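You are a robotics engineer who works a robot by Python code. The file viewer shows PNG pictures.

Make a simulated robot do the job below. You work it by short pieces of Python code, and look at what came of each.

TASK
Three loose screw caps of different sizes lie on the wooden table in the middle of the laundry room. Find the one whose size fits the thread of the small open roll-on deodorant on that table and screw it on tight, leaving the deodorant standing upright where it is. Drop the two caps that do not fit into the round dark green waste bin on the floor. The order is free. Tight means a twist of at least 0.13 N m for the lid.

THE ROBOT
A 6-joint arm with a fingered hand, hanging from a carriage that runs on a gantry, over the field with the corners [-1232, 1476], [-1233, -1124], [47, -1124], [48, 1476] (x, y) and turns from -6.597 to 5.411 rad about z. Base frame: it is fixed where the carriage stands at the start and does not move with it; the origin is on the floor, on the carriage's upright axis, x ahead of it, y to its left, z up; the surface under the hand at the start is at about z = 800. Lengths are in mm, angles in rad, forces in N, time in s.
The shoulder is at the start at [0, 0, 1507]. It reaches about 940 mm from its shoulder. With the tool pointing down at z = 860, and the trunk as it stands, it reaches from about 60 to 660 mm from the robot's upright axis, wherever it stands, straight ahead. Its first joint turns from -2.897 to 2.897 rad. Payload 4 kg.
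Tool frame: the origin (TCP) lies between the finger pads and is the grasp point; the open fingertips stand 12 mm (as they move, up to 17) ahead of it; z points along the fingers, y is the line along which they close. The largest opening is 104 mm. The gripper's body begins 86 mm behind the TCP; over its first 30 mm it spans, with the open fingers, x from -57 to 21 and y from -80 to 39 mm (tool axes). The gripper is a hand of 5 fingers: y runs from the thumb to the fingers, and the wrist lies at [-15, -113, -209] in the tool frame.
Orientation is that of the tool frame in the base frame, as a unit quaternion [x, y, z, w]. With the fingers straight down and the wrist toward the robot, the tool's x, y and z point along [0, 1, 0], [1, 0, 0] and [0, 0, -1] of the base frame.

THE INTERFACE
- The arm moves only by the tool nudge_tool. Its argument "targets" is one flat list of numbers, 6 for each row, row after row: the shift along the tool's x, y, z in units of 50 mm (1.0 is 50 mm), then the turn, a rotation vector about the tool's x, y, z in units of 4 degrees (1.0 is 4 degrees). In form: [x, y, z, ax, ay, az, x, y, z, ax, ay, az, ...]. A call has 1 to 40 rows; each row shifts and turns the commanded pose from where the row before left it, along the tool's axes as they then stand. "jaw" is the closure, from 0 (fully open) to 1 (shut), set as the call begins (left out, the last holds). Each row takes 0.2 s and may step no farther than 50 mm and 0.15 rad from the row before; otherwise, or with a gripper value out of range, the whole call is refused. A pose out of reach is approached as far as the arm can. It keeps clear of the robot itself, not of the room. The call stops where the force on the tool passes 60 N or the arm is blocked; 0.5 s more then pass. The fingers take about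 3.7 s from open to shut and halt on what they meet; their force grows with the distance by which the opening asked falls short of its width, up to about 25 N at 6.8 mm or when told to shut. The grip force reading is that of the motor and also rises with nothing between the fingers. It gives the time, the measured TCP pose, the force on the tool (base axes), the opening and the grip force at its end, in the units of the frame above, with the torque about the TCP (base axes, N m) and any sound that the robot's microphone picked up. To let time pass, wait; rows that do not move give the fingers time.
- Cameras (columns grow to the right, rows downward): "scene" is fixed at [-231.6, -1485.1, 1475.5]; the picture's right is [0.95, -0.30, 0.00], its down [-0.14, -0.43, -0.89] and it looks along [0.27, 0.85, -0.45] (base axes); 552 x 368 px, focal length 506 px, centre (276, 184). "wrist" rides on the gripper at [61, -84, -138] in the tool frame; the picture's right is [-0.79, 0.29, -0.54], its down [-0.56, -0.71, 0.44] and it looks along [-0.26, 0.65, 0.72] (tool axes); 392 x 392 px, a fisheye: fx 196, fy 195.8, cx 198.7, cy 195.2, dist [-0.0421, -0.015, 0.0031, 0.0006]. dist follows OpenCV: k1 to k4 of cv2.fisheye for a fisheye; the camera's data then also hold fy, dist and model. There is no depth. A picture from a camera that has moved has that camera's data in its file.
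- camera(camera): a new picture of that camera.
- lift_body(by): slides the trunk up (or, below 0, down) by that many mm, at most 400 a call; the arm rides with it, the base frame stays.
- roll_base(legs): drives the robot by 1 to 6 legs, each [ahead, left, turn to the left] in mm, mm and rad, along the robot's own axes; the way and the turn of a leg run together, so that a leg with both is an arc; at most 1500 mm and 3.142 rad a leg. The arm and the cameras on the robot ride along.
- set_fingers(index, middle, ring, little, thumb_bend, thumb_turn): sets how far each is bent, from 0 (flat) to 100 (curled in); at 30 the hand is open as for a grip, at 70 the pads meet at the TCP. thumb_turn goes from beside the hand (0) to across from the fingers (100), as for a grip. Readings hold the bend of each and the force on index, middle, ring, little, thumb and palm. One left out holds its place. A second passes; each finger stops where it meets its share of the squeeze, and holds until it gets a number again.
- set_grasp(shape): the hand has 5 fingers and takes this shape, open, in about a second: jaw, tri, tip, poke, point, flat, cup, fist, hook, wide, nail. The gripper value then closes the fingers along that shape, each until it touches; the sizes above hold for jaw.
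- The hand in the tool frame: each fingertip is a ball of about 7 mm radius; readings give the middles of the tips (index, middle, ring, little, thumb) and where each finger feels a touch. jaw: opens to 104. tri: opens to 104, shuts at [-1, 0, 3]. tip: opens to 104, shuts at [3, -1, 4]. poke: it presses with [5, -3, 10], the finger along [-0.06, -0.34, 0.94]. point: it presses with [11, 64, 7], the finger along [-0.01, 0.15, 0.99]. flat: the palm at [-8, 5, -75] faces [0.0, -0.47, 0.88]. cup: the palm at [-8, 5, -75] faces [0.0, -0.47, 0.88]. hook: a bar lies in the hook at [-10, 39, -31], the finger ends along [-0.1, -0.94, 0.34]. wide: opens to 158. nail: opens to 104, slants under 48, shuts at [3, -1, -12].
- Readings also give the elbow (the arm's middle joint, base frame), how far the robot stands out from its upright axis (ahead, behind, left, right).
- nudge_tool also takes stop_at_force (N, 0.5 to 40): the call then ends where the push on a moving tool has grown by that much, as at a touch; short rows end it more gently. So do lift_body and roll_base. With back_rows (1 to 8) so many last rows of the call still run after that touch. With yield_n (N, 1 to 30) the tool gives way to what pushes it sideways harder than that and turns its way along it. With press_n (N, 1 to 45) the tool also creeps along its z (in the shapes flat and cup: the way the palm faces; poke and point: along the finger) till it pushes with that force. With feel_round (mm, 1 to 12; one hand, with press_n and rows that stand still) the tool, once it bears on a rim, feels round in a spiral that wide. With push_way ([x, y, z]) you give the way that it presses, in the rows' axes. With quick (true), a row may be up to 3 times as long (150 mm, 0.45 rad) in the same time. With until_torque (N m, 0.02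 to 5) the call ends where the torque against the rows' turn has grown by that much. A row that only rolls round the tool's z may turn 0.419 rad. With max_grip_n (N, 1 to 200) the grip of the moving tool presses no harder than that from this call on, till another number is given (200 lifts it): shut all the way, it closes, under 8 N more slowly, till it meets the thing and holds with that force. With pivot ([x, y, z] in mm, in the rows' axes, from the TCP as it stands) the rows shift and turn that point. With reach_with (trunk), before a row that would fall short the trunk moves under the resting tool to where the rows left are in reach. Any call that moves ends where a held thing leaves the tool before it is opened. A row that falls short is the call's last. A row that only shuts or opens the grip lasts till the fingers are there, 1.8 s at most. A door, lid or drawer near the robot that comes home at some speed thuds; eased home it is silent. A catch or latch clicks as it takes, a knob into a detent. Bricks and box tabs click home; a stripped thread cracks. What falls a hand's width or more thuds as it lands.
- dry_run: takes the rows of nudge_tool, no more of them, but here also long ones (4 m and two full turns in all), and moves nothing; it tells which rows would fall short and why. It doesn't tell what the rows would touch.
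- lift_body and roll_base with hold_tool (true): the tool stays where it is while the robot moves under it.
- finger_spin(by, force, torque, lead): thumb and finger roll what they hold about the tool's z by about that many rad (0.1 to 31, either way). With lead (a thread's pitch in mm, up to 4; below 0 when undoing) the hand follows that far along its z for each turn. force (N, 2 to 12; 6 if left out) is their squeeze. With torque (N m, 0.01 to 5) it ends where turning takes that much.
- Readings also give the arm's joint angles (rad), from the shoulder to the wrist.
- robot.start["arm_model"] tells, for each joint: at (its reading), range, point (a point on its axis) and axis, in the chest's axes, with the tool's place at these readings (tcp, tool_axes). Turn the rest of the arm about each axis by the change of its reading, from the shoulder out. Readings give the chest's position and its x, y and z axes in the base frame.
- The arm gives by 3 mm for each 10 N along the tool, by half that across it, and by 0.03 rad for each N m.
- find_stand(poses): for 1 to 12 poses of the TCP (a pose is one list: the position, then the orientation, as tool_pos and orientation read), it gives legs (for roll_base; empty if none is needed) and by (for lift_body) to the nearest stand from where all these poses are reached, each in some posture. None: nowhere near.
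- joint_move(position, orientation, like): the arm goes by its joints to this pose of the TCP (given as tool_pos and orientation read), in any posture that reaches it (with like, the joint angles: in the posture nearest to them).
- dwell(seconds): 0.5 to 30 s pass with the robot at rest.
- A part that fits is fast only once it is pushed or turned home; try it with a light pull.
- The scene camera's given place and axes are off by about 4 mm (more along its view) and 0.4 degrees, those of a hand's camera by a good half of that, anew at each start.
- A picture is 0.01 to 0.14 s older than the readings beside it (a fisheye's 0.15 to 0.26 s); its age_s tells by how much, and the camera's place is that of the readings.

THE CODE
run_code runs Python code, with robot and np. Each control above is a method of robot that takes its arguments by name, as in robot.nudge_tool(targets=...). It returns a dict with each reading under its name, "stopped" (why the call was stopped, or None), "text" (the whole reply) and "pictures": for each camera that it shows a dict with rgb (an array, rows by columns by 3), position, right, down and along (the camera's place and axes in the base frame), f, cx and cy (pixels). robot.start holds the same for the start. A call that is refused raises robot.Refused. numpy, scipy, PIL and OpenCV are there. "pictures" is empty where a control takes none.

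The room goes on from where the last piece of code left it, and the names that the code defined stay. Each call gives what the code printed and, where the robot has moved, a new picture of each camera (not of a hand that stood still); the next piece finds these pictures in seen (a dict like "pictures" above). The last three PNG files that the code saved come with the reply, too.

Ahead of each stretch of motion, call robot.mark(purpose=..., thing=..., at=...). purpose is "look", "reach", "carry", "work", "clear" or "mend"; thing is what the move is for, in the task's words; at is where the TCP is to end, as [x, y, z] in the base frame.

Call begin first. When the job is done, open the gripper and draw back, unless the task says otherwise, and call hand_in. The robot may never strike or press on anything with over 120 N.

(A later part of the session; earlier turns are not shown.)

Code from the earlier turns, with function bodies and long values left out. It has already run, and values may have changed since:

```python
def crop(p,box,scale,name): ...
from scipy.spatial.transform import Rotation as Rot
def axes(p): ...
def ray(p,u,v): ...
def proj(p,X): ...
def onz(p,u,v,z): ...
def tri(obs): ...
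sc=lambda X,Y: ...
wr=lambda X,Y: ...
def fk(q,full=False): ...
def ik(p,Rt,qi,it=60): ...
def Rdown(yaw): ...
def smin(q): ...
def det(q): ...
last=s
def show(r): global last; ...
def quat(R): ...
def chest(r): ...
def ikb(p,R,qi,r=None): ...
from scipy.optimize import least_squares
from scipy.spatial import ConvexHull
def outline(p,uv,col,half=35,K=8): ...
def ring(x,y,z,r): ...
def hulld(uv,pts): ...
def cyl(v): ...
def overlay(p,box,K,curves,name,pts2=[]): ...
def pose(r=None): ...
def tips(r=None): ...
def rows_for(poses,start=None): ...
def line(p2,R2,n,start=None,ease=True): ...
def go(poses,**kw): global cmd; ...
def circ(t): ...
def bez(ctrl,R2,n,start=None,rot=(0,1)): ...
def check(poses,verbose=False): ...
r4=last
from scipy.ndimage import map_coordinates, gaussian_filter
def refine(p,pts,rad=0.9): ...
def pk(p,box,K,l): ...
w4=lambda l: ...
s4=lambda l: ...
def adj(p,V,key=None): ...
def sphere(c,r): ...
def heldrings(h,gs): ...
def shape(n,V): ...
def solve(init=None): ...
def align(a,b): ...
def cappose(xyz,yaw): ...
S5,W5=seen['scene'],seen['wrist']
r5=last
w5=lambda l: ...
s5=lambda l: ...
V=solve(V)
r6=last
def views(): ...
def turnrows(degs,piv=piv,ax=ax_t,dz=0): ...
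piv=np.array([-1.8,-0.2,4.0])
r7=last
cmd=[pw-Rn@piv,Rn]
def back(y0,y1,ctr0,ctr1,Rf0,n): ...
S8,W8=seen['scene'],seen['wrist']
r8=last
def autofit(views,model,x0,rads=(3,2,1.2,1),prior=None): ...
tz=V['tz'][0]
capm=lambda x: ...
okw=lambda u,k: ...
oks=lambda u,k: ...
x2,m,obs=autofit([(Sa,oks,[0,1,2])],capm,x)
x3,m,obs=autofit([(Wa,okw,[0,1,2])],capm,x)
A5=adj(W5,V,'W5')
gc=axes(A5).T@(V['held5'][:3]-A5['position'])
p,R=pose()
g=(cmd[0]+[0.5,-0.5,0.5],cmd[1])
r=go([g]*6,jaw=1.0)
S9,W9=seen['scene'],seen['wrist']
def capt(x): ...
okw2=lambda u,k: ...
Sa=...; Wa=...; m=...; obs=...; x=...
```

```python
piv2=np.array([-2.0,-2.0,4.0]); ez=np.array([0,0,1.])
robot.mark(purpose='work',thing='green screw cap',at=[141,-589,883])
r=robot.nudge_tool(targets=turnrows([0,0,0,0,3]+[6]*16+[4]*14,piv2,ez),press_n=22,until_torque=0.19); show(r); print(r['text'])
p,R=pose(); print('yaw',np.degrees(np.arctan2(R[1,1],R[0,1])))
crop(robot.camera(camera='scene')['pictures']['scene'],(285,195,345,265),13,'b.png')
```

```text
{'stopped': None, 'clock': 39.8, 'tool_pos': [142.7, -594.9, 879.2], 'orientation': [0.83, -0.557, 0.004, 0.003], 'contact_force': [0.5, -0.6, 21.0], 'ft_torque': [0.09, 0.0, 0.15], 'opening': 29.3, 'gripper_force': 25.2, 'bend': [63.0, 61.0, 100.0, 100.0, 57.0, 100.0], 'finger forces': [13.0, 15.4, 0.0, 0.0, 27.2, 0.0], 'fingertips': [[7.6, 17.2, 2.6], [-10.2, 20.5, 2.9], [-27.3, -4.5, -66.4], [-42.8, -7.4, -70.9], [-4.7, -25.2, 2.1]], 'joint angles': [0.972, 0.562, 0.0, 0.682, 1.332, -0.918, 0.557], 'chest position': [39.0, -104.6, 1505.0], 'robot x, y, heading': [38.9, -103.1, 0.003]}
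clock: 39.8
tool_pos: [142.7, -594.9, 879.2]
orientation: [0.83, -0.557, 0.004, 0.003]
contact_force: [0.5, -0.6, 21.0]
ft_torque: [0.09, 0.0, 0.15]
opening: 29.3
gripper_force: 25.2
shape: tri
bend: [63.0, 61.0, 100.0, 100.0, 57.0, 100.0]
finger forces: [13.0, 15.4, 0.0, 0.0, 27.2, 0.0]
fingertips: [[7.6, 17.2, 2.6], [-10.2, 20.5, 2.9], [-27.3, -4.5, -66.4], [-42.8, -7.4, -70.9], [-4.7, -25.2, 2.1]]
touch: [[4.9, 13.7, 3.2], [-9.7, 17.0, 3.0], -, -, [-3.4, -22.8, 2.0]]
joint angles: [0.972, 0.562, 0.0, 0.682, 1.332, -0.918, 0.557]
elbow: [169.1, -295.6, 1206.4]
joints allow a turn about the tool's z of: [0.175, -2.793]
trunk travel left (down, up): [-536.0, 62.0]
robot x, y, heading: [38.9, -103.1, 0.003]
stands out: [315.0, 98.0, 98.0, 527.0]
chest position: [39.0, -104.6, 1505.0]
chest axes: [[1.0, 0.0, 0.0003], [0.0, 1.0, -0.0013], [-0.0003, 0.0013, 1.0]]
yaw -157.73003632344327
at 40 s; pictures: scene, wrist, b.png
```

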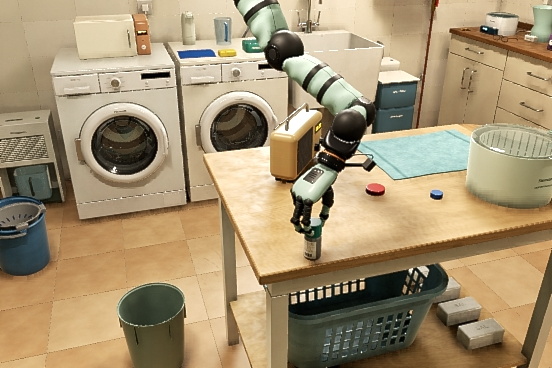

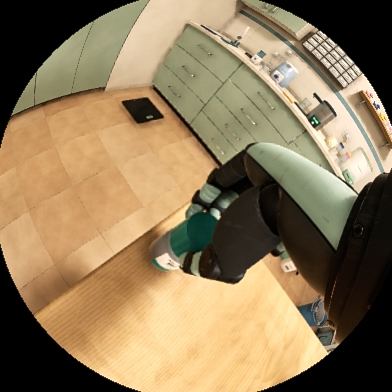

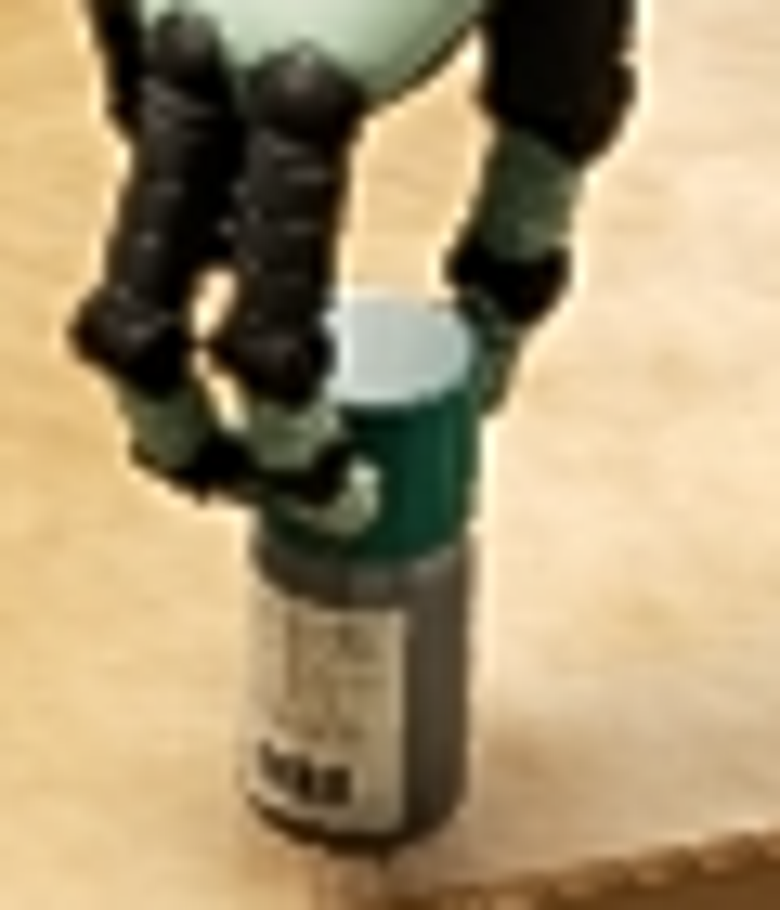

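```python
S10,W10=seen['scene'],seen['wrist']; r10=last
def meas(n):
    T=[];F=[];Cc=[]
    for i in range(n):
        r=robot.dwell(seconds=0.5); T.append(r['ft_torque']); F.append(r.get('mean force',r['contact_force']))
        try: Cc.append(circ(r['touch'])[0])
        except Exception: pass
    show(r); print(np.array(T)[:,2],np.mean(T,0)*1000,np.mean(F,0),np.mean(Cc,0) if Cc else None); return r
r=meas(4); print(r['text'])
```

```text
{'stopped': None, 'clock': 41.8, 'tool_pos': [142.5, -594.8, 879.2], 'orientation': [0.83, -0.558, 0.003, 0.002], 'contact_force': [0.2, 0.2, 19.9], 'ft_torque': [0.07, -0.03, 0.11], 'opening': 29.3, 'gripper_force': 24.9, 'bend': [63.0, 61.0, 100.0, 100.0, 57.0, 100.0], 'finger forces': [13.1, 15.0, 0.0, 0.0, 27.1, 0.1], 'fingertips': [[7.6, 17.2, 2.6], [-10.2, 20.5, 2.9], [-27.3, -4.5, -66.4], [-42.8, -7.4, -70.9], [-4.7, -25.2, 2.1]], 'joint angles': [0.972, 0.564, 0.0, 0.679, 1.332, -0.92, 0.557], 'chest position': [38.9, -104.6, 1505.0], 'robot x, y, heading': [38.9, -103.1, 0.003]}
[0.11 0.12 0.12 0.11] [ 70. -25. 115.] [ 0.22 -0.18 21.24] [-4.39 -2.72]
clock: 41.8
tool_pos: [142.5, -594.8, 879.2]
orientation: [0.83, -0.558, 0.003, 0.002]
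contact_force: [0.2, 0.2, 19.9]
mean force: [0.0, -0.1, 21.48]
ft_torque: [0.07, -0.03, 0.11]
opening: 29.3
gripper_force: 24.9
shape: tri
bend: [63.0, 61.0, 100.0, 100.0, 57.0, 100.0]
finger forces: [13.1, 15.0, 0.0, 0.0, 27.1, 0.1]
fingertips: [[7.6, 17.2, 2.6], [-10.2, 20.5, 2.9], [-27.3, -4.5, -66.4], [-42.8, -7.4, -70.9], [-4.7, -25.2, 2.1]]
touch: [[4.8, 14.7, 3.0], [-9.4, 15.9, 2.7], -, -, [-3.0, -22.1, 1.7]]
joint angles: [0.972, 0.564, 0.0, 0.679, 1.332, -0.92, 0.557]
elbow: [169.0, -294.1, 1210.4]
trunk travel left (down, up): [-536.0, 62.0]
robot x, y, heading: [38.9, -103.1, 0.003]
stands out: [315.0, 98.0, 98.0, 527.0]
chest position: [38.9, -104.6, 1505.0]
chest axes: [[1.0, -0.0001, 0.0002], [0.0001, 1.0, -0.0012], [-0.0002, 0.0012, 1.0]]
at 42 s; pictures: scene, wrist
```

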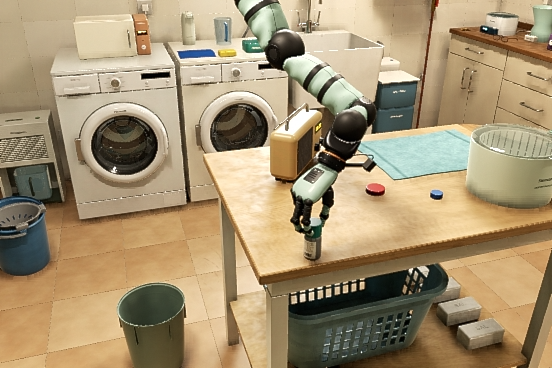

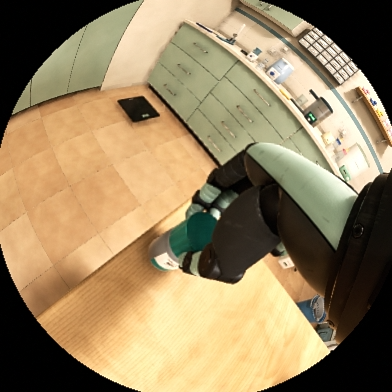

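```python
piv3=np.array([-3.0,-2.5,3.0])
robot.mark(purpose='mend',thing='roll-on deodorant',at=[142,-591,882])
r=robot.nudge_tool(targets=turnrows([0,0,0,-3,-5,-8,-8,-8,-8,-8,-5],piv3,ez),press_n=1.5); show(r); print(circ(r['touch']))
crop(robot.camera(camera='scene')['pictures']['scene'],(285,195,345,265),13,'b.png')
crop(robot.camera(camera='wrist')['pictures']['wrist'],(130,195,225,285),10,'a.png')
```

```text
{'stopped': None, 'clock': 44.4, 'tool_pos': [143.8, -590.1, 881.1], 'orientation': [0.991, -0.131, 0.0, 0.0], 'contact_force': [-0.2, 0.3, 2.2], 'ft_torque': [-0.08, 0.01, -0.01], 'opening': 27.7, 'gripper_force': 25.3, 'bend': [62.0, 60.0, 100.0, 100.0, 57.0, 100.0], 'finger forces': [11.4, 14.0, 0.1, 0.0, 24.0, 0.1], 'fingertips': [[7.0, 17.9, 2.8], [-10.0, 21.3, 3.0], [-27.3, -4.5, -66.4], [-42.8, -7.4, -70.9], [-3.6, -25.4, 2.3]], 'joint angles': [1.133, 0.12, 0.0, 1.421, 0.674, -0.902, 0.033], 'chest position': [37.8, -102.4, 1506.0], 'robot x, y, heading': [38.9, -103.1, 0.003]}
(array([-6.77, -1.97]), np.float64(19.438810497884226))
at 44 s; pictures: scene, wrist, b.png, a.png
```

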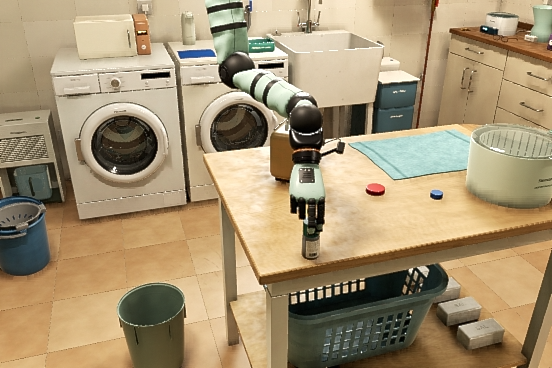

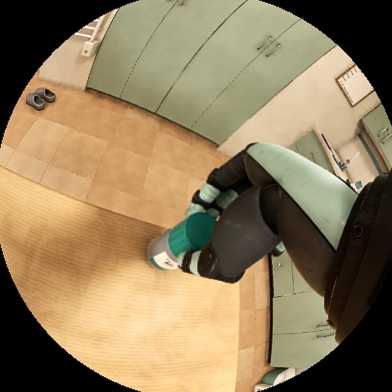

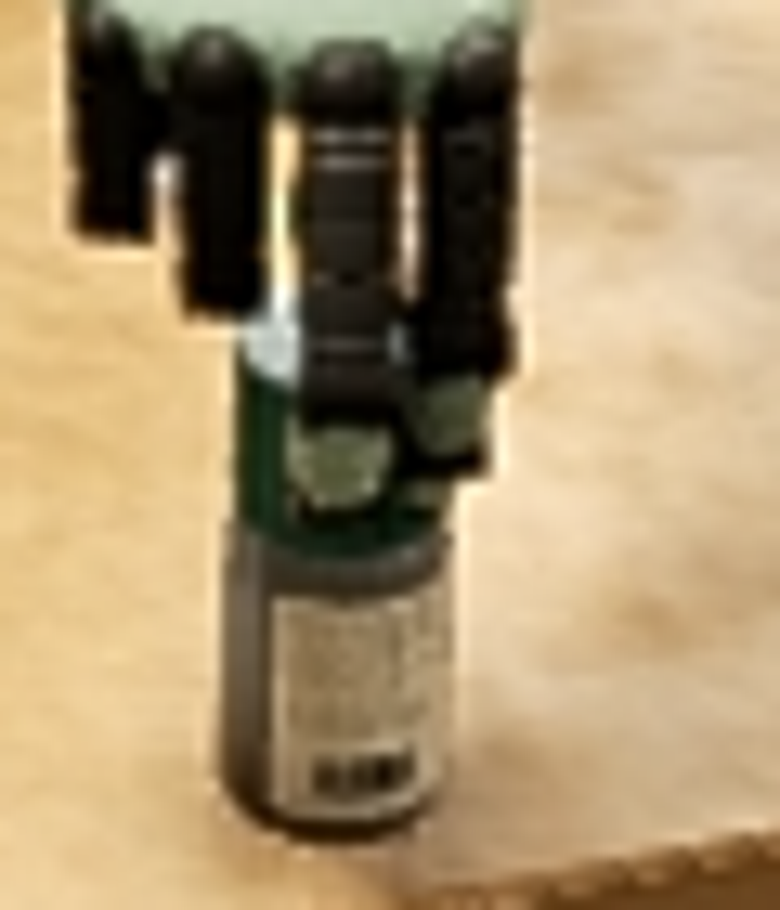

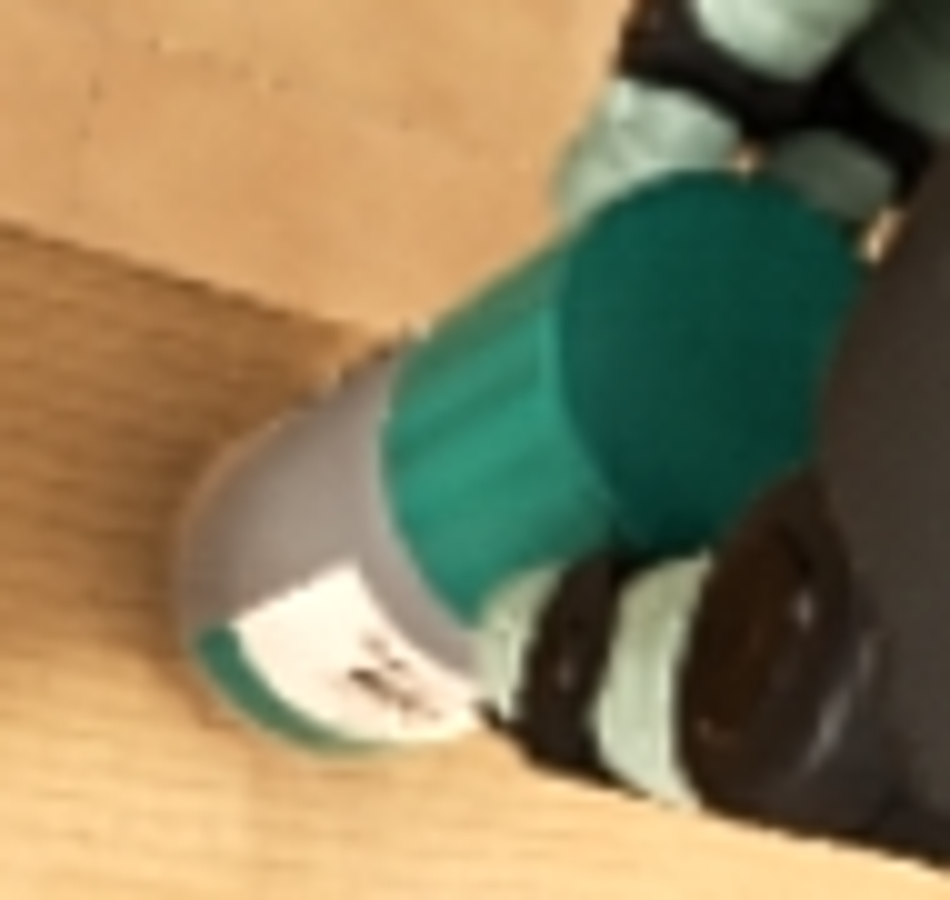

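```python
r11=last; piv3=np.array([-4.5,-2.4,3.0])
robot.mark(purpose='work',thing='green screw cap',at=[143,-592,877])
r=robot.nudge_tool(targets=[0]*18,press_n=34); show(r); print(circ(r['touch']))
if r['contact_force'][2]>28 and r['tool_pos'][2]>873.5 and not r['stopped']:
    r=robot.nudge_tool(targets=turnrows([2.5]*12,piv3,ez),press_n=34,until_torque=0.19); show(r); print(r['text'])
    r=meas(2)
    p,R=pose(); print('yaw',np.degrees(np.arctan2(R[1,1],R[0,1])))
crop(robot.camera(camera='scene')['pictures']['scene'],(285,195,345,265),13,'b.png')
crop(robot.camera(camera='wrist')['pictures']['wrist'],(130,195,225,285),10,'a.png')
```

```text
{'stopped': None, 'clock': 45.3, 'tool_pos': [145.3, -592.7, 878.3], 'orientation': [0.991, -0.131, 0.003, 0.004], 'contact_force': [-0.8, 5.8, 28.5], 'ft_torque': [0.14, 0.07, -0.01], 'opening': 28.9, 'gripper_force': 25.5, 'bend': [64.0, 62.0, 100.0, 100.0, 57.0, 100.0], 'finger forces': [11.3, 15.1, 0.1, 0.1, 30.3, 0.0], 'fingertips': [[7.5, 15.9, 2.9], [-9.7, 19.0, 2.3], [-27.3, -4.5, -66.4], [-42.8, -7.4, -70.9], [-4.3, -27.8, 1.6]], 'joint angles': [1.138, 0.124, 0.0, 1.398, 0.651, -0.881, 0.058], 'chest position': [37.9, -102.9, 1506.3], 'robot x, y, heading': [38.9, -103.1, 0.003]}
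(array([-6.52, -3.04]), np.float64(19.77435005594052))
{'stopped': None, 'clock': 50.0, 'tool_pos': [146.8, -597.0, 869.6], 'orientation': [0.926, -0.377, 0.005, 0.006], 'contact_force': [2.2, -1.9, 24.6], 'ft_torque': [0.13, 0.09, 0.11], 'opening': 28.7, 'gripper_force': 25.2, 'bend': [69.0, 62.0, 100.0, 100.0, 57.0, 100.0], 'finger forces': [12.9, 14.8, 0.0, 0.0, 24.1, 0.0], 'fingertips': [[5.6, 13.2, 0.9], [-9.7, 19.0, 2.3], [-27.3, -4.5, -66.4], [-42.8, -7.4, -70.9], [-5.7, -28.3, 1.8]], 'joint angles': [0.995, 0.339, 0.0, 1.052, 1.127, -0.859, 0.284], 'chest position': [38.9, -104.9, 1506.1], 'robot x, y, heading': [39.7, -106.4, -0.005]}
clock: 50.0
tool_pos: [146.8, -597.0, 869.6]
orientation: [0.926, -0.377, 0.005, 0.006]
contact_force: [2.2, -1.9, 24.6]
ft_torque: [0.13, 0.09, 0.11]
opening: 28.7
gripper_force: 25.2
shape: tri
bend: [69.0, 62.0, 100.0, 100.0, 57.0, 100.0]
finger forces: [12.9, 14.8, 0.0, 0.0, 24.1, 0.0]
fingertips: [[5.6, 13.2, 0.9], [-9.7, 19.0, 2.3], [-27.3, -4.5, -66.4], [-42.8, -7.4, -70.9], [-5.7, -28.3, 1.8]]
touch: [[4.2, 10.0, 0.9], [-9.3, 15.0, 2.2], -, -, [-6.7, -22.9, 1.7]]
joint angles: [0.995, 0.339, 0.0, 1.052, 1.127, -0.859, 0.284]
elbow: [125.7, -236.9, 1163.6]
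joints allow a turn about the tool's z of: [0.524, -2.269]
trunk travel left (down, up): [-536.0, 62.0]
robot x, y, heading: [39.7, -106.4, -0.005]
stands out: [310.0, 98.0, 97.0, 538.0]
chest position: [38.9, -104.9, 1506.1]
chest axes: [[1.0, 0.0, 0.0006], [0.0001, 1.0, -0.0016], [-0.0006, 0.0016, 1.0]]
{'stopped': None, 'clock': 51.1, 'tool_pos': [146.7, -596.9, 869.5], 'orientation': [0.926, -0.378, 0.003, 0.006], 'contact_force': [1.9, -0.6, 24.7], 'ft_torque': [0.09, 0.06, 0.11], 'opening': 28.7, 'gripper_force': 24.7, 'bend': [69.0, 62.0, 100.0, 100.0, 57.0, 100.0], 'finger forces': [13.2, 14.7, 0.0, 0.0, 24.1, 0.0], 'fingertips': [[5.6, 13.2, 0.9], [-9.7, 19.0, 2.3], [-27.3, -4.5, -66.4], [-42.8, -7.4, -70.9], [-5.7, -28.3, 1.8]], 'joint angles': [0.995, 0.34, 0.0, 1.051, 1.127, -0.857, 0.286], 'chest position': [38.8, -104.8, 1506.3], 'robot x, y, heading': [39.7, -106.3, -0.005]}
[0.13 0.11] [ 85.  60. 120.] [ 2.08 -1.61 24.87] [-8.58 -4.2 ]
yaw -134.41384173905337
at 51 s; pictures: scene, wrist, b.png, a.png
```

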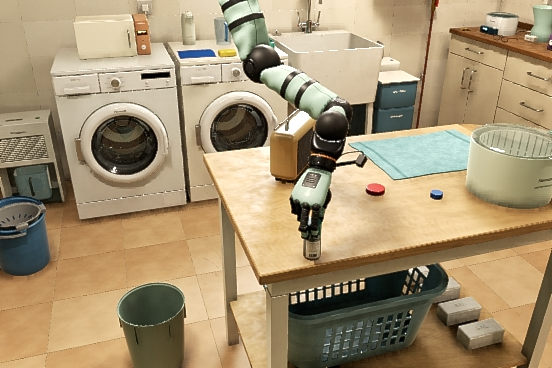

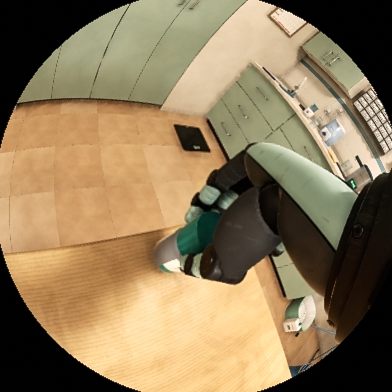

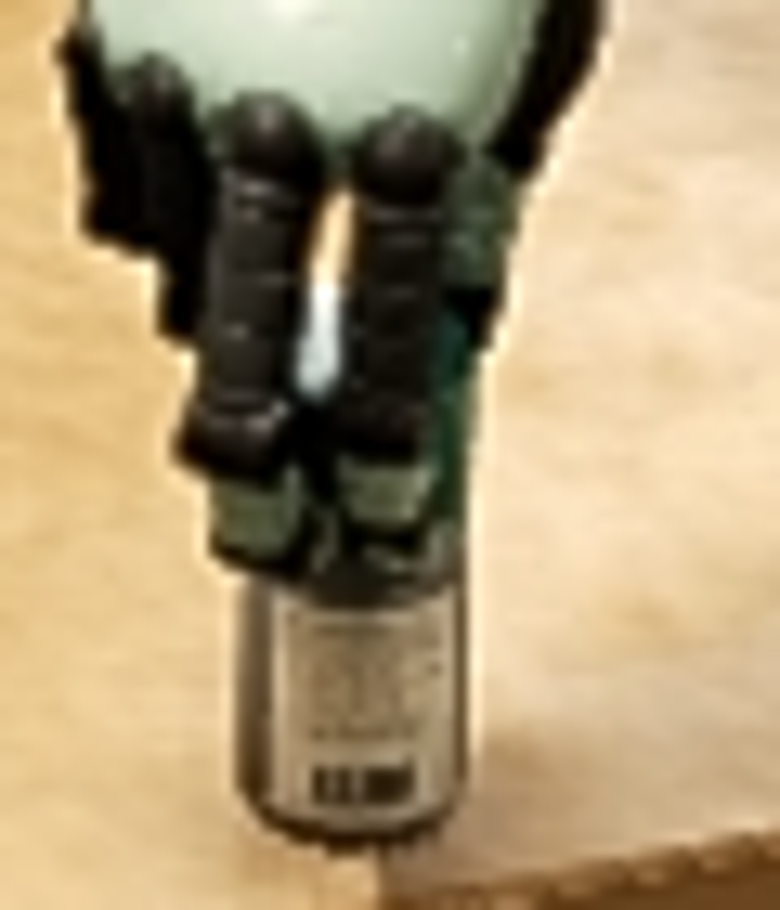

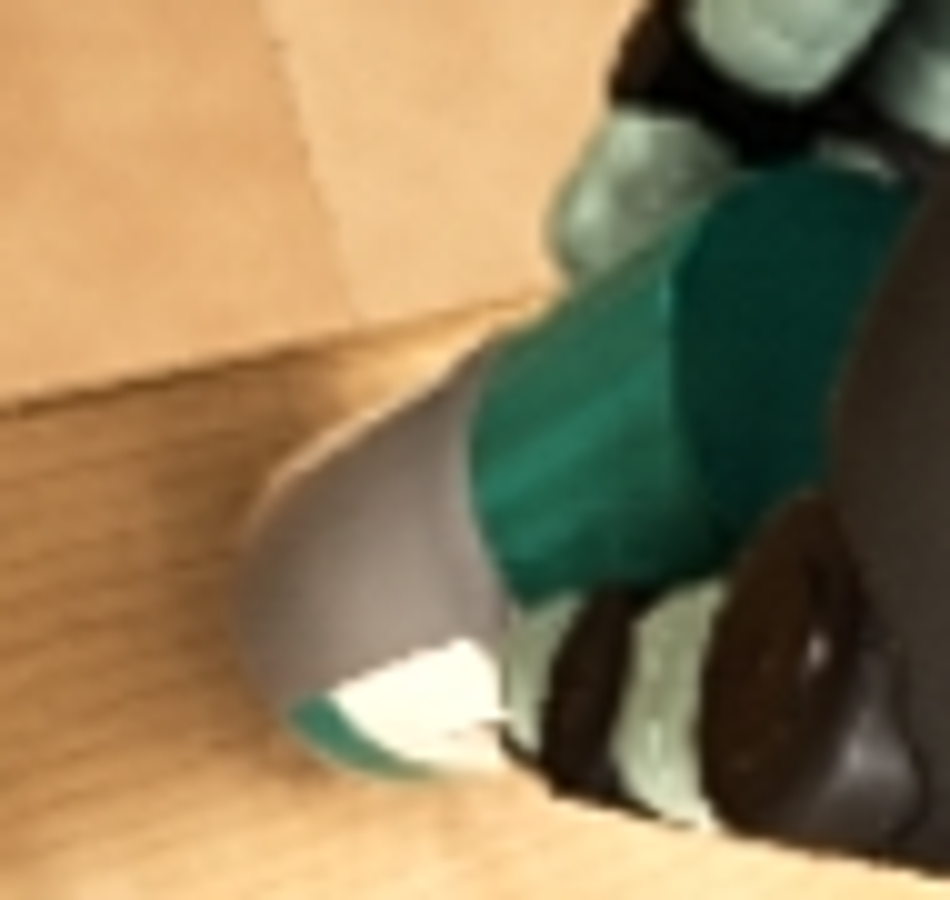

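```python
robot.mark(purpose='mend',thing='green screw cap',at=[145,-589,907])
r=robot.nudge_tool(targets=[-2/50,-1/50,-3/50,0,0,0],jaw=0.52); show(r)
if r['opening']>44:
    cmd=[np.array(r['tool_pos']),Rdown(-135)]
    pivc=np.array([-1.5,-1.0,0]); Rn=Rdown(-100)
    tp=np.array([143.3,-588.5,907])-Rn@pivc
    path=line(tp,Rn,7)
    if check(path):
        r=go(path); r=go([path[-1]],jaw=0.785); print(r['text'])
crop(robot.camera(camera='scene')['pictures']['scene'],(285,195,345,265),13,'b.png')
crop(robot.camera(camera='wrist')['pictures']['wrist'],(130,195,225,285),10,'a.png')
```

```text
{'stopped': None, 'clock': 51.8, 'tool_pos': [141.8, -586.6, 860.4], 'orientation': [0.924, -0.381, 0.001, 0.0], 'contact_force': [0.7, 0.7, 0.7], 'ft_torque': [-0.02, 0.0, -0.01], 'opening': 35.9, 'gripper_force': 0.0, 'bend': [66.0, 61.0, 100.0, 100.0, 57.0, 100.0], 'finger forces': [0.2, 0.4, 0.0, 0.0, 0.9, 0.2], 'fingertips': [[7.3, 15.4, 1.5], [-9.7, 20.9, 1.6], [-27.3, -4.5, -66.4], [-42.8, -7.4, -70.9], [-5.9, -29.9, 2.3]], 'joint angles': [0.995, 0.325, 0.0, 1.051, 1.122, -0.862, 0.3], 'chest position': [38.7, -104.7, 1505.9], 'robot x, y, heading': [39.7, -106.3, -0.005]}
at 52 s; pictures: scene, wrist, b.png, a.png
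```

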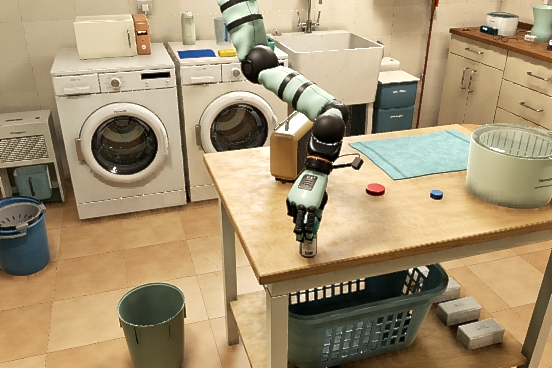

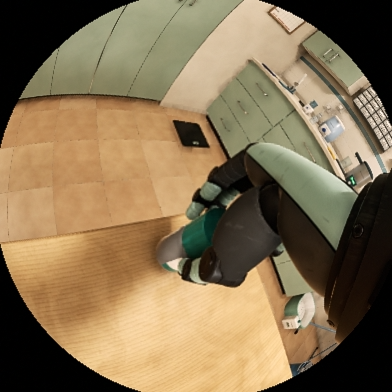

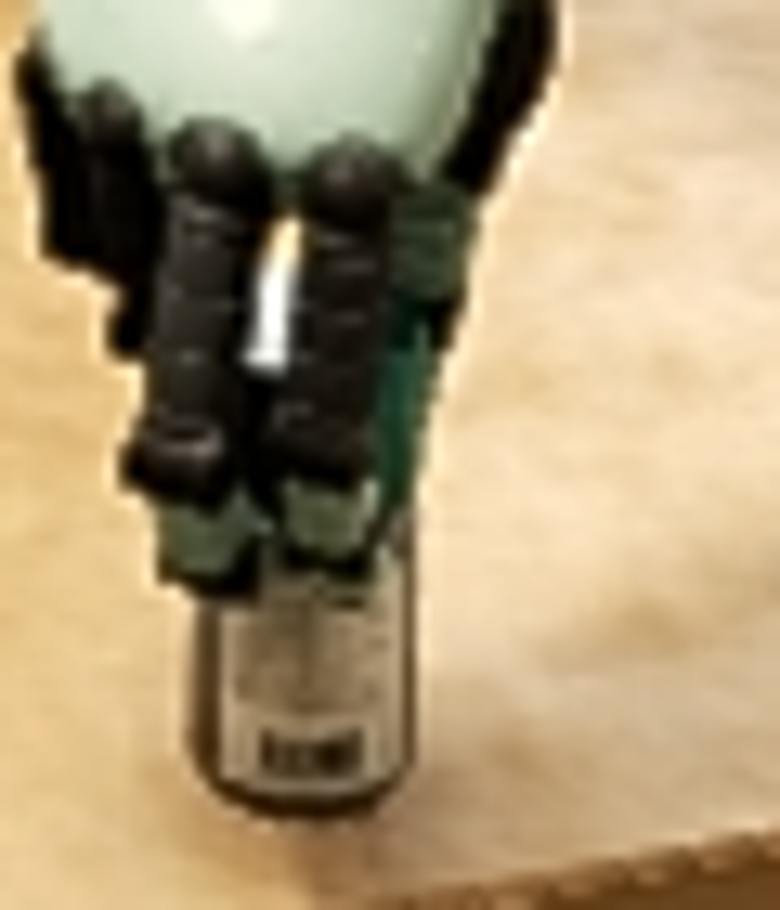

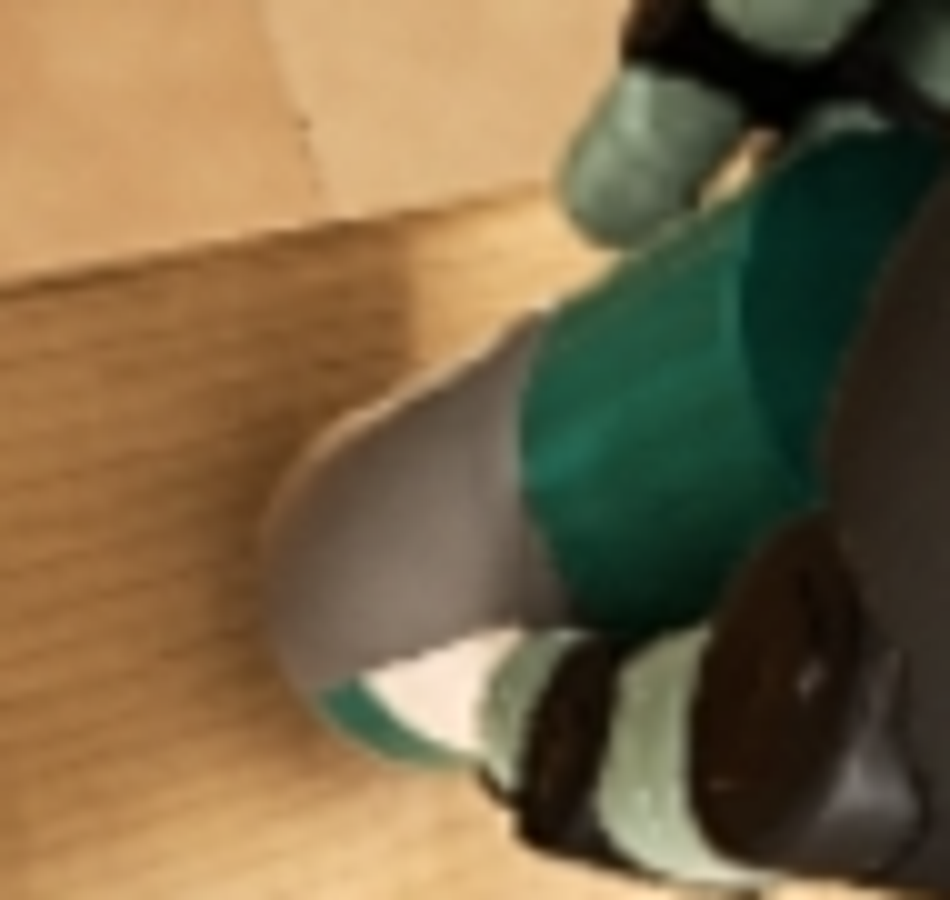

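```python
S12,W12=seen['scene'],seen['wrist']; r12=last
Wa,Sa=adj(W12,V),adj(S12,V)
okw3=lambda u,k:(u[0]<208 and u[1]<250 and (u[0]<200 or u[1]<240)) if k<2 else (u[0]<180 and u[1]<268)
x,m,obs=autofit([(Wa,okw3,[0,1,2]),(Sa,lambda u,k:u[1]>244,[2])],capm,[137,-577,891],rads=(4,3,2,1.2,1)); print(x,m,'grip centre',Wa['position']+axes(Wa)@gc)
overlay(Wa,(130,195,225,285),10,capm(x),'a.png'); overlay(Sa,(285,195,345,265),13,capm(x),'b.png')
p,R=pose(); print(p+R@piv)
```

```text
[ 139.26 -576.36  897.17] 0.3481519018814083 grip centre [ 137.31 -585.09  858.05]
[ 140.67 -585.19  856.4 ]
at 52 s; pictures: a.png, b.png
```

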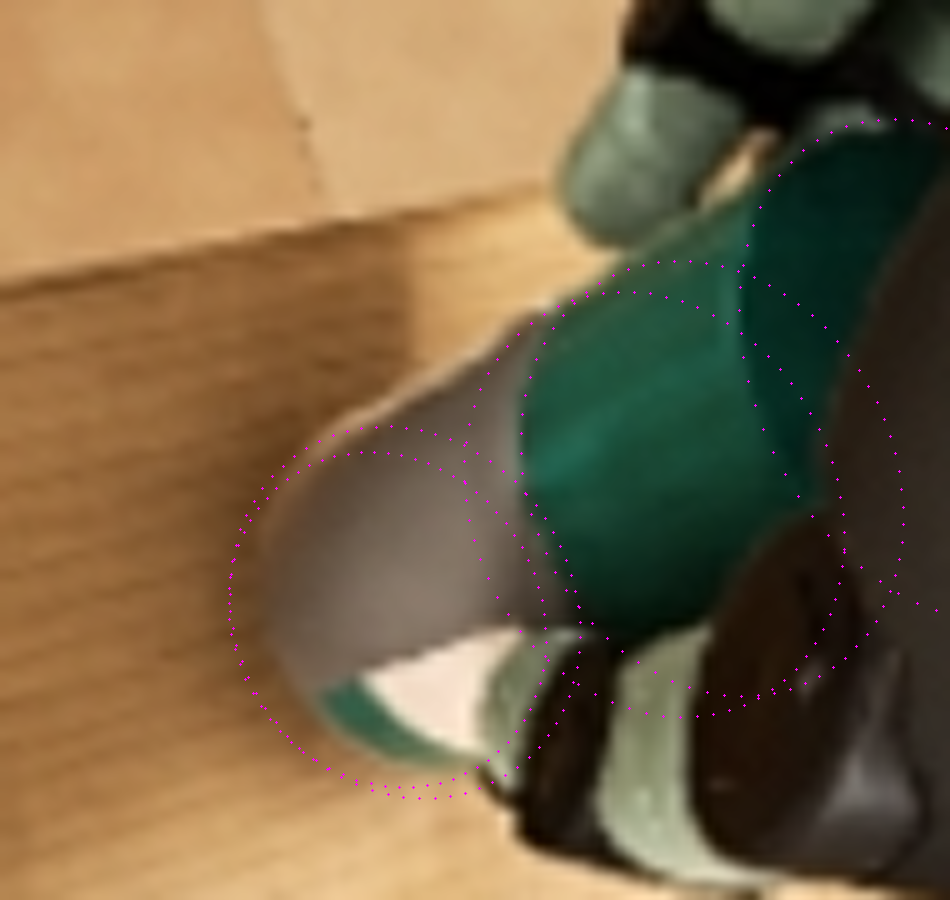

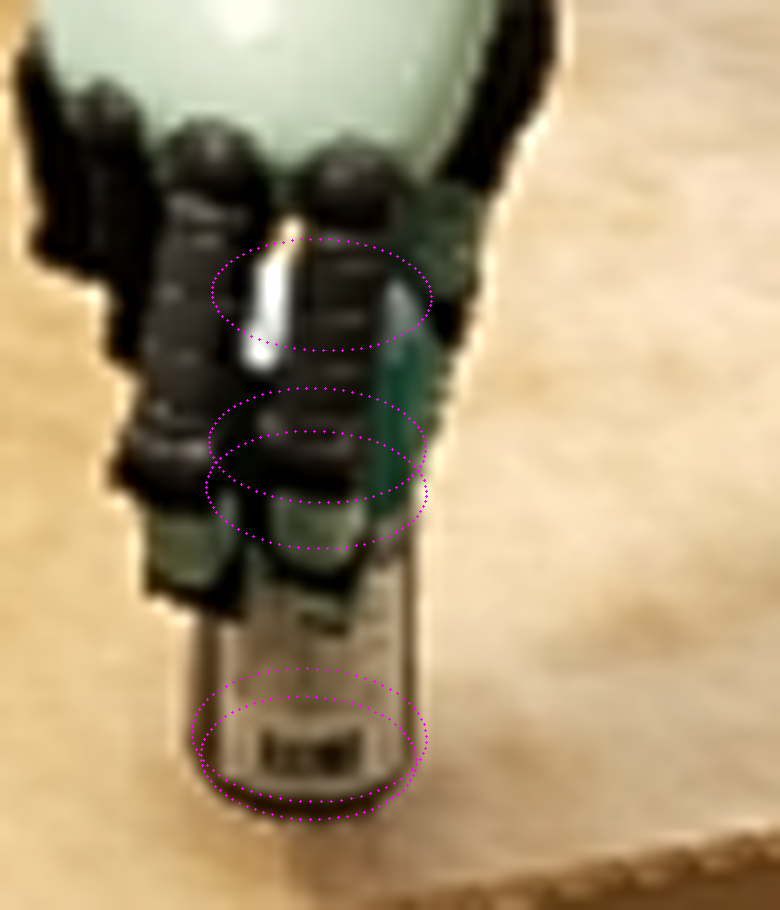

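```python
cmd=[np.array([141,-586.3,860.6]),Rdown(-135)]
pivc=np.array([-1.5,-1.0,0]); Rn=Rdown(-100)
tp=np.array([138.3,-577,906])-Rn@pivc
path=bez([[139.5,-580,872],tp],Rn,7)
if check(path):
    robot.mark(purpose='mend',thing='green screw cap',at=tp.tolist())
    r=go(path)
    if r['tool_pos'][2]>903: r=go([path[-1]],jaw=0.785); print(r['text'])
crop(robot.camera(camera='scene')['pictures']['scene'],(285,195,345,265),13,'b.png')
crop(robot.camera(camera='wrist')['pictures']['wrist'],(130,195,225,285),10,'a.png')
```

```text
ik 0.0001 0.253 [ 1.16  0.06  0.    1.57  0.64 -0.98 -0.06] every row is in reach
fingertips at the last pose, as now bent (base frame): [[143.0, -608.0, 903.0], [125.0, -609.0, 903.0], [115.0, -570.0, 967.0], [100.0, -564.0, 972.0], [143.0, -545.0, 904.0]]
Traceback (most recent call last):
  File "code33", line 7, in <module>
    r=go(path)
  File "code7", line 16, in go
    r=robot.nudge_tool(targets=rows_for(poses),**kw); show(r)
Refused: row 4 steps farther than a row can; nothing moved
at 52 s; pictures: scene, wrist
```

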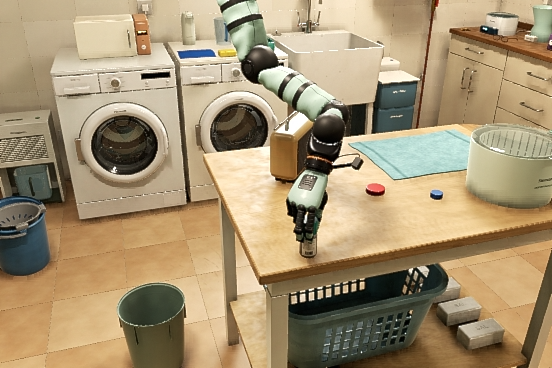

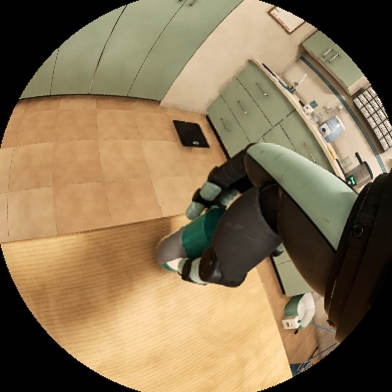

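```python
path=bez([[139.5,-580,872],tp],Rn,8)
r=go(path)
if r['tool_pos'][2]>903: r=go([path[-1]],jaw=0.785); print(r['text'])
crop(robot.camera(camera='scene')['pictures']['scene'],(285,195,345,265),13,'b.png')
crop(robot.camera(camera='wrist')['pictures']['wrist'],(130,195,225,285),10,'a.png')
```

```text
{'stopped': None, 'clock': 54.3, 'tool_pos': [138.4, -581.2, 905.1], 'orientation': [0.996, -0.085, -0.001, 0.0], 'contact_force': [0.7, 0.3, 0.8], 'ft_torque': [-0.03, 0.02, -0.03], 'opening': 50.0, 'gripper_force': 0.0, 'bend': [51.0, 51.0, 95.0, 96.0, 50.0, 100.0], 'finger forces': [0.0, 0.0, 0.0, 0.0, 0.1, 0.1], 'fingertips': [[8.4, 32.0, 3.9], [-10.1, 33.2, 4.2], [-26.0, -7.4, -55.0], [-41.9, -8.9, -61.7], [-0.1, -32.6, 2.8]], 'joint angles': [1.166, 0.07, 0.0, 1.562, 0.627, -0.977, -0.061], 'chest position': [38.7, -104.7, 1506.3], 'robot x, y, heading': [39.7, -106.3, -0.005]}
{'stopped': None, 'clock': 56.0, 'tool_pos': [138.5, -581.3, 905.1], 'orientation': [0.996, -0.086, 0.0, -0.001], 'contact_force': [-1.1, -0.1, 0.3], 'ft_torque': [-0.04, -0.01, -0.01], 'opening': 20.3, 'gripper_force': 0.2, 'bend': [61.0, 61.0, 95.0, 96.0, 62.0, 100.0], 'finger forces': [0.0, 0.0, 0.0, 0.1, 0.0, 0.0], 'fingertips': [[6.5, 18.0, 3.8], [-10.0, 17.6, 3.9], [-25.3, -8.2, -54.9], [-42.1, -9.6, -62.3], [0.2, -19.4, 3.2]], 'joint angles': [1.164, 0.07, 0.0, 1.562, 0.627, -0.976, -0.061], 'chest position': [38.7, -104.7, 1506.3], 'robot x, y, heading': [39.7, -106.3, -0.005]}
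clock: 56.0
tool_pos: [138.5, -581.3, 905.1]
orientation: [0.996, -0.086, 0.0, -0.001]
contact_force: [-1.1, -0.1, 0.3]
mean force: [-0.02, 0.18, 0.03]
ft_torque: [-0.04, -0.01, -0.01]
opening: 20.3
gripper_force: 0.2
shape: tri
bend: [61.0, 61.0, 95.0, 96.0, 62.0, 100.0]
finger forces: [0.0, 0.0, 0.0, 0.1, 0.0, 0.0]
fingertips: [[6.5, 18.0, 3.8], [-10.0, 17.6, 3.9], [-25.3, -8.2, -54.9], [-42.1, -9.6, -62.3], [0.2, -19.4, 3.2]]
joint angles: [1.164, 0.07, 0.0, 1.562, 0.627, -0.976, -0.061]
elbow: [65.0, -161.6, 1129.7]
joints allow a turn about the tool's z of: [0.698, -1.92]
trunk travel left (down, up): [-537.0, 61.0]
robot x, y, heading: [39.7, -106.3, -0.005]
stands out: [310.0, 94.0, 94.0, 531.0]
chest position: [38.7, -104.7, 1506.3]
chest axes: [[1.0, 0.0, 0.0], [0.0, 1.0, 0.0], [0.0, 0.0, 1.0]]
at 56 s; pictures: scene, wrist, b.png, a.png
```

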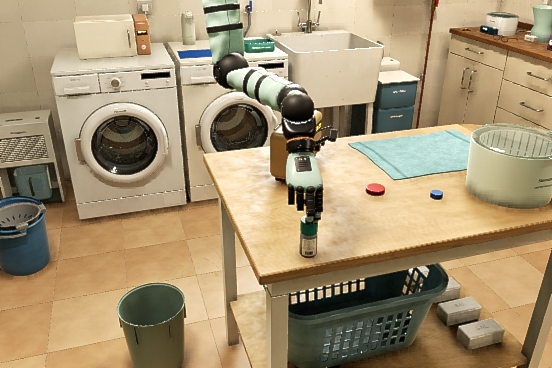

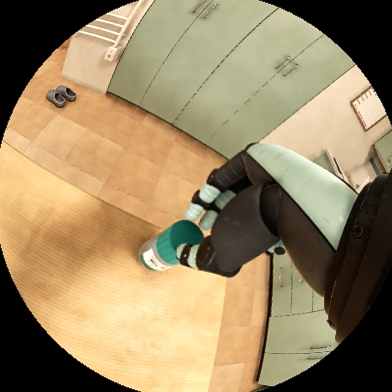

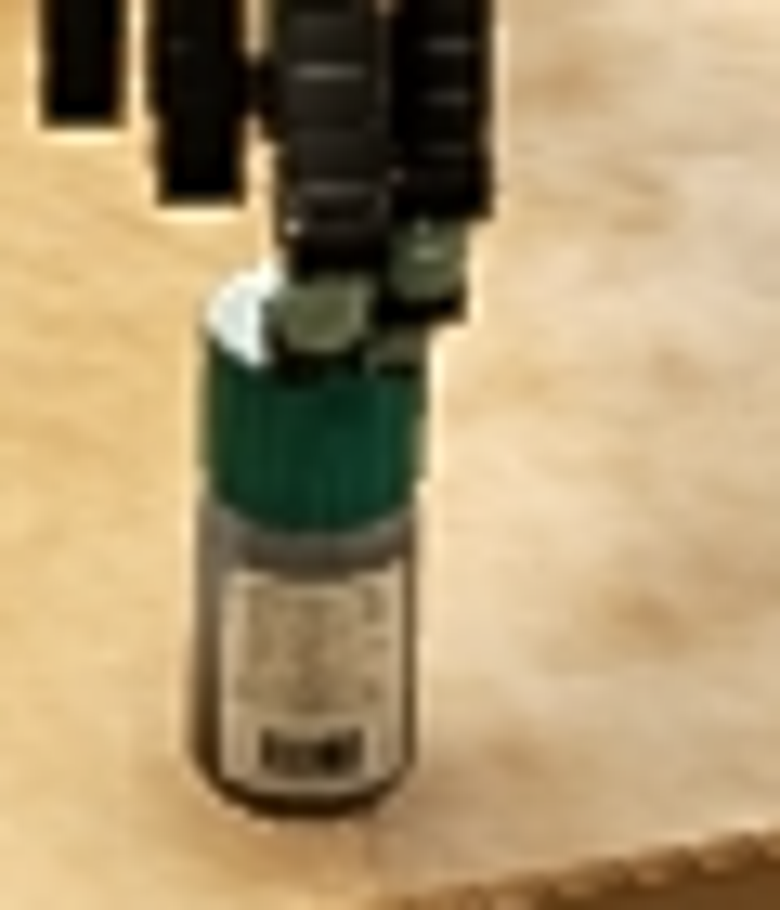

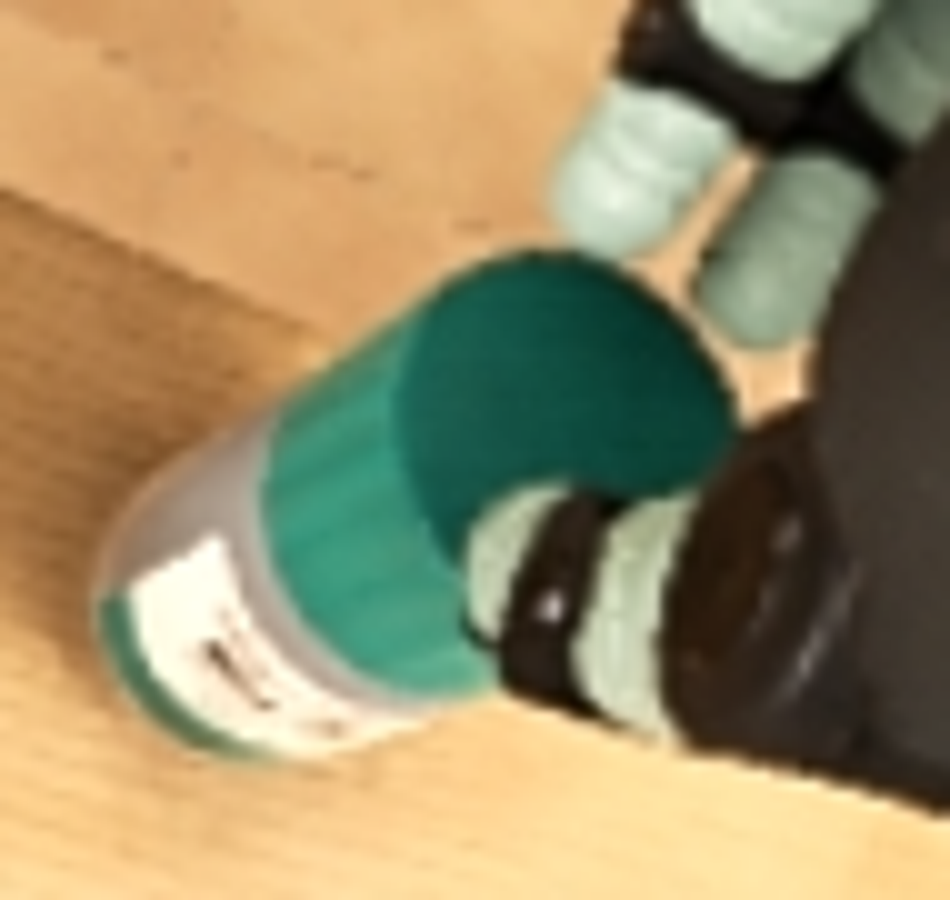

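```python
S13,W13=seen['scene'],seen['wrist']; r13=last
Wa,Sa=adj(W13,V),adj(S13,V)
okw4=lambda u,k:((u[1]<240 and not(184<u[0]<196 and u[1]<226) and u[0]<203) or u[0]<175) if k<2 else (u[0]<156)
oks4=lambda u,k:(u[1]>224) if k==0 else u[1]>238
x,m,obs=autofit([(Wa,okw4,[0,1,2]),(Sa,oks4,[0,2])],capm,[138,-577,891.5]); g_=Wa['position']+axes(Wa)@gc; print(x,m,'grip centre',g_)
x3,m,obs=autofit([(Wa,okw4,[0,1])],capm,x); print('wrist only',x3,m)
x4,m,obs=autofit([(Wa,okw4,[0,1])],lambda y:capm([*y,891.5]),x[:2]); print('wrist, z fixed',x4,m)
x5,m,obs=autofit([(Sa,oks4,[0,2])],capm,x); print('scene',x5,m)
overlay(Wa,(130,195,225,285),10,capm(x3),'a.png'); overlay(Sa,(285,195,345,265),13,capm(x),'b.png')
p,R=pose(); print(p+R@piv,R.T@(W13['position']-p))
```

```text
[ 137.7  -579.04  892.08] 0.22677345755210432 grip centre [ 136.89 -580.38  903.07]
wrist only [ 137.75 -578.98  892.06] 0.1761543566280821
wrist, z fixed [ 137.57 -579.25] 0.18699748226081248
scene [ 137.93 -577.43  881.93] 0.05871376138847495
[ 136.76 -580.79  901.1 ] [  62.19  -84.89 -137.64]
at 56 s; pictures: a.png, b.png
```

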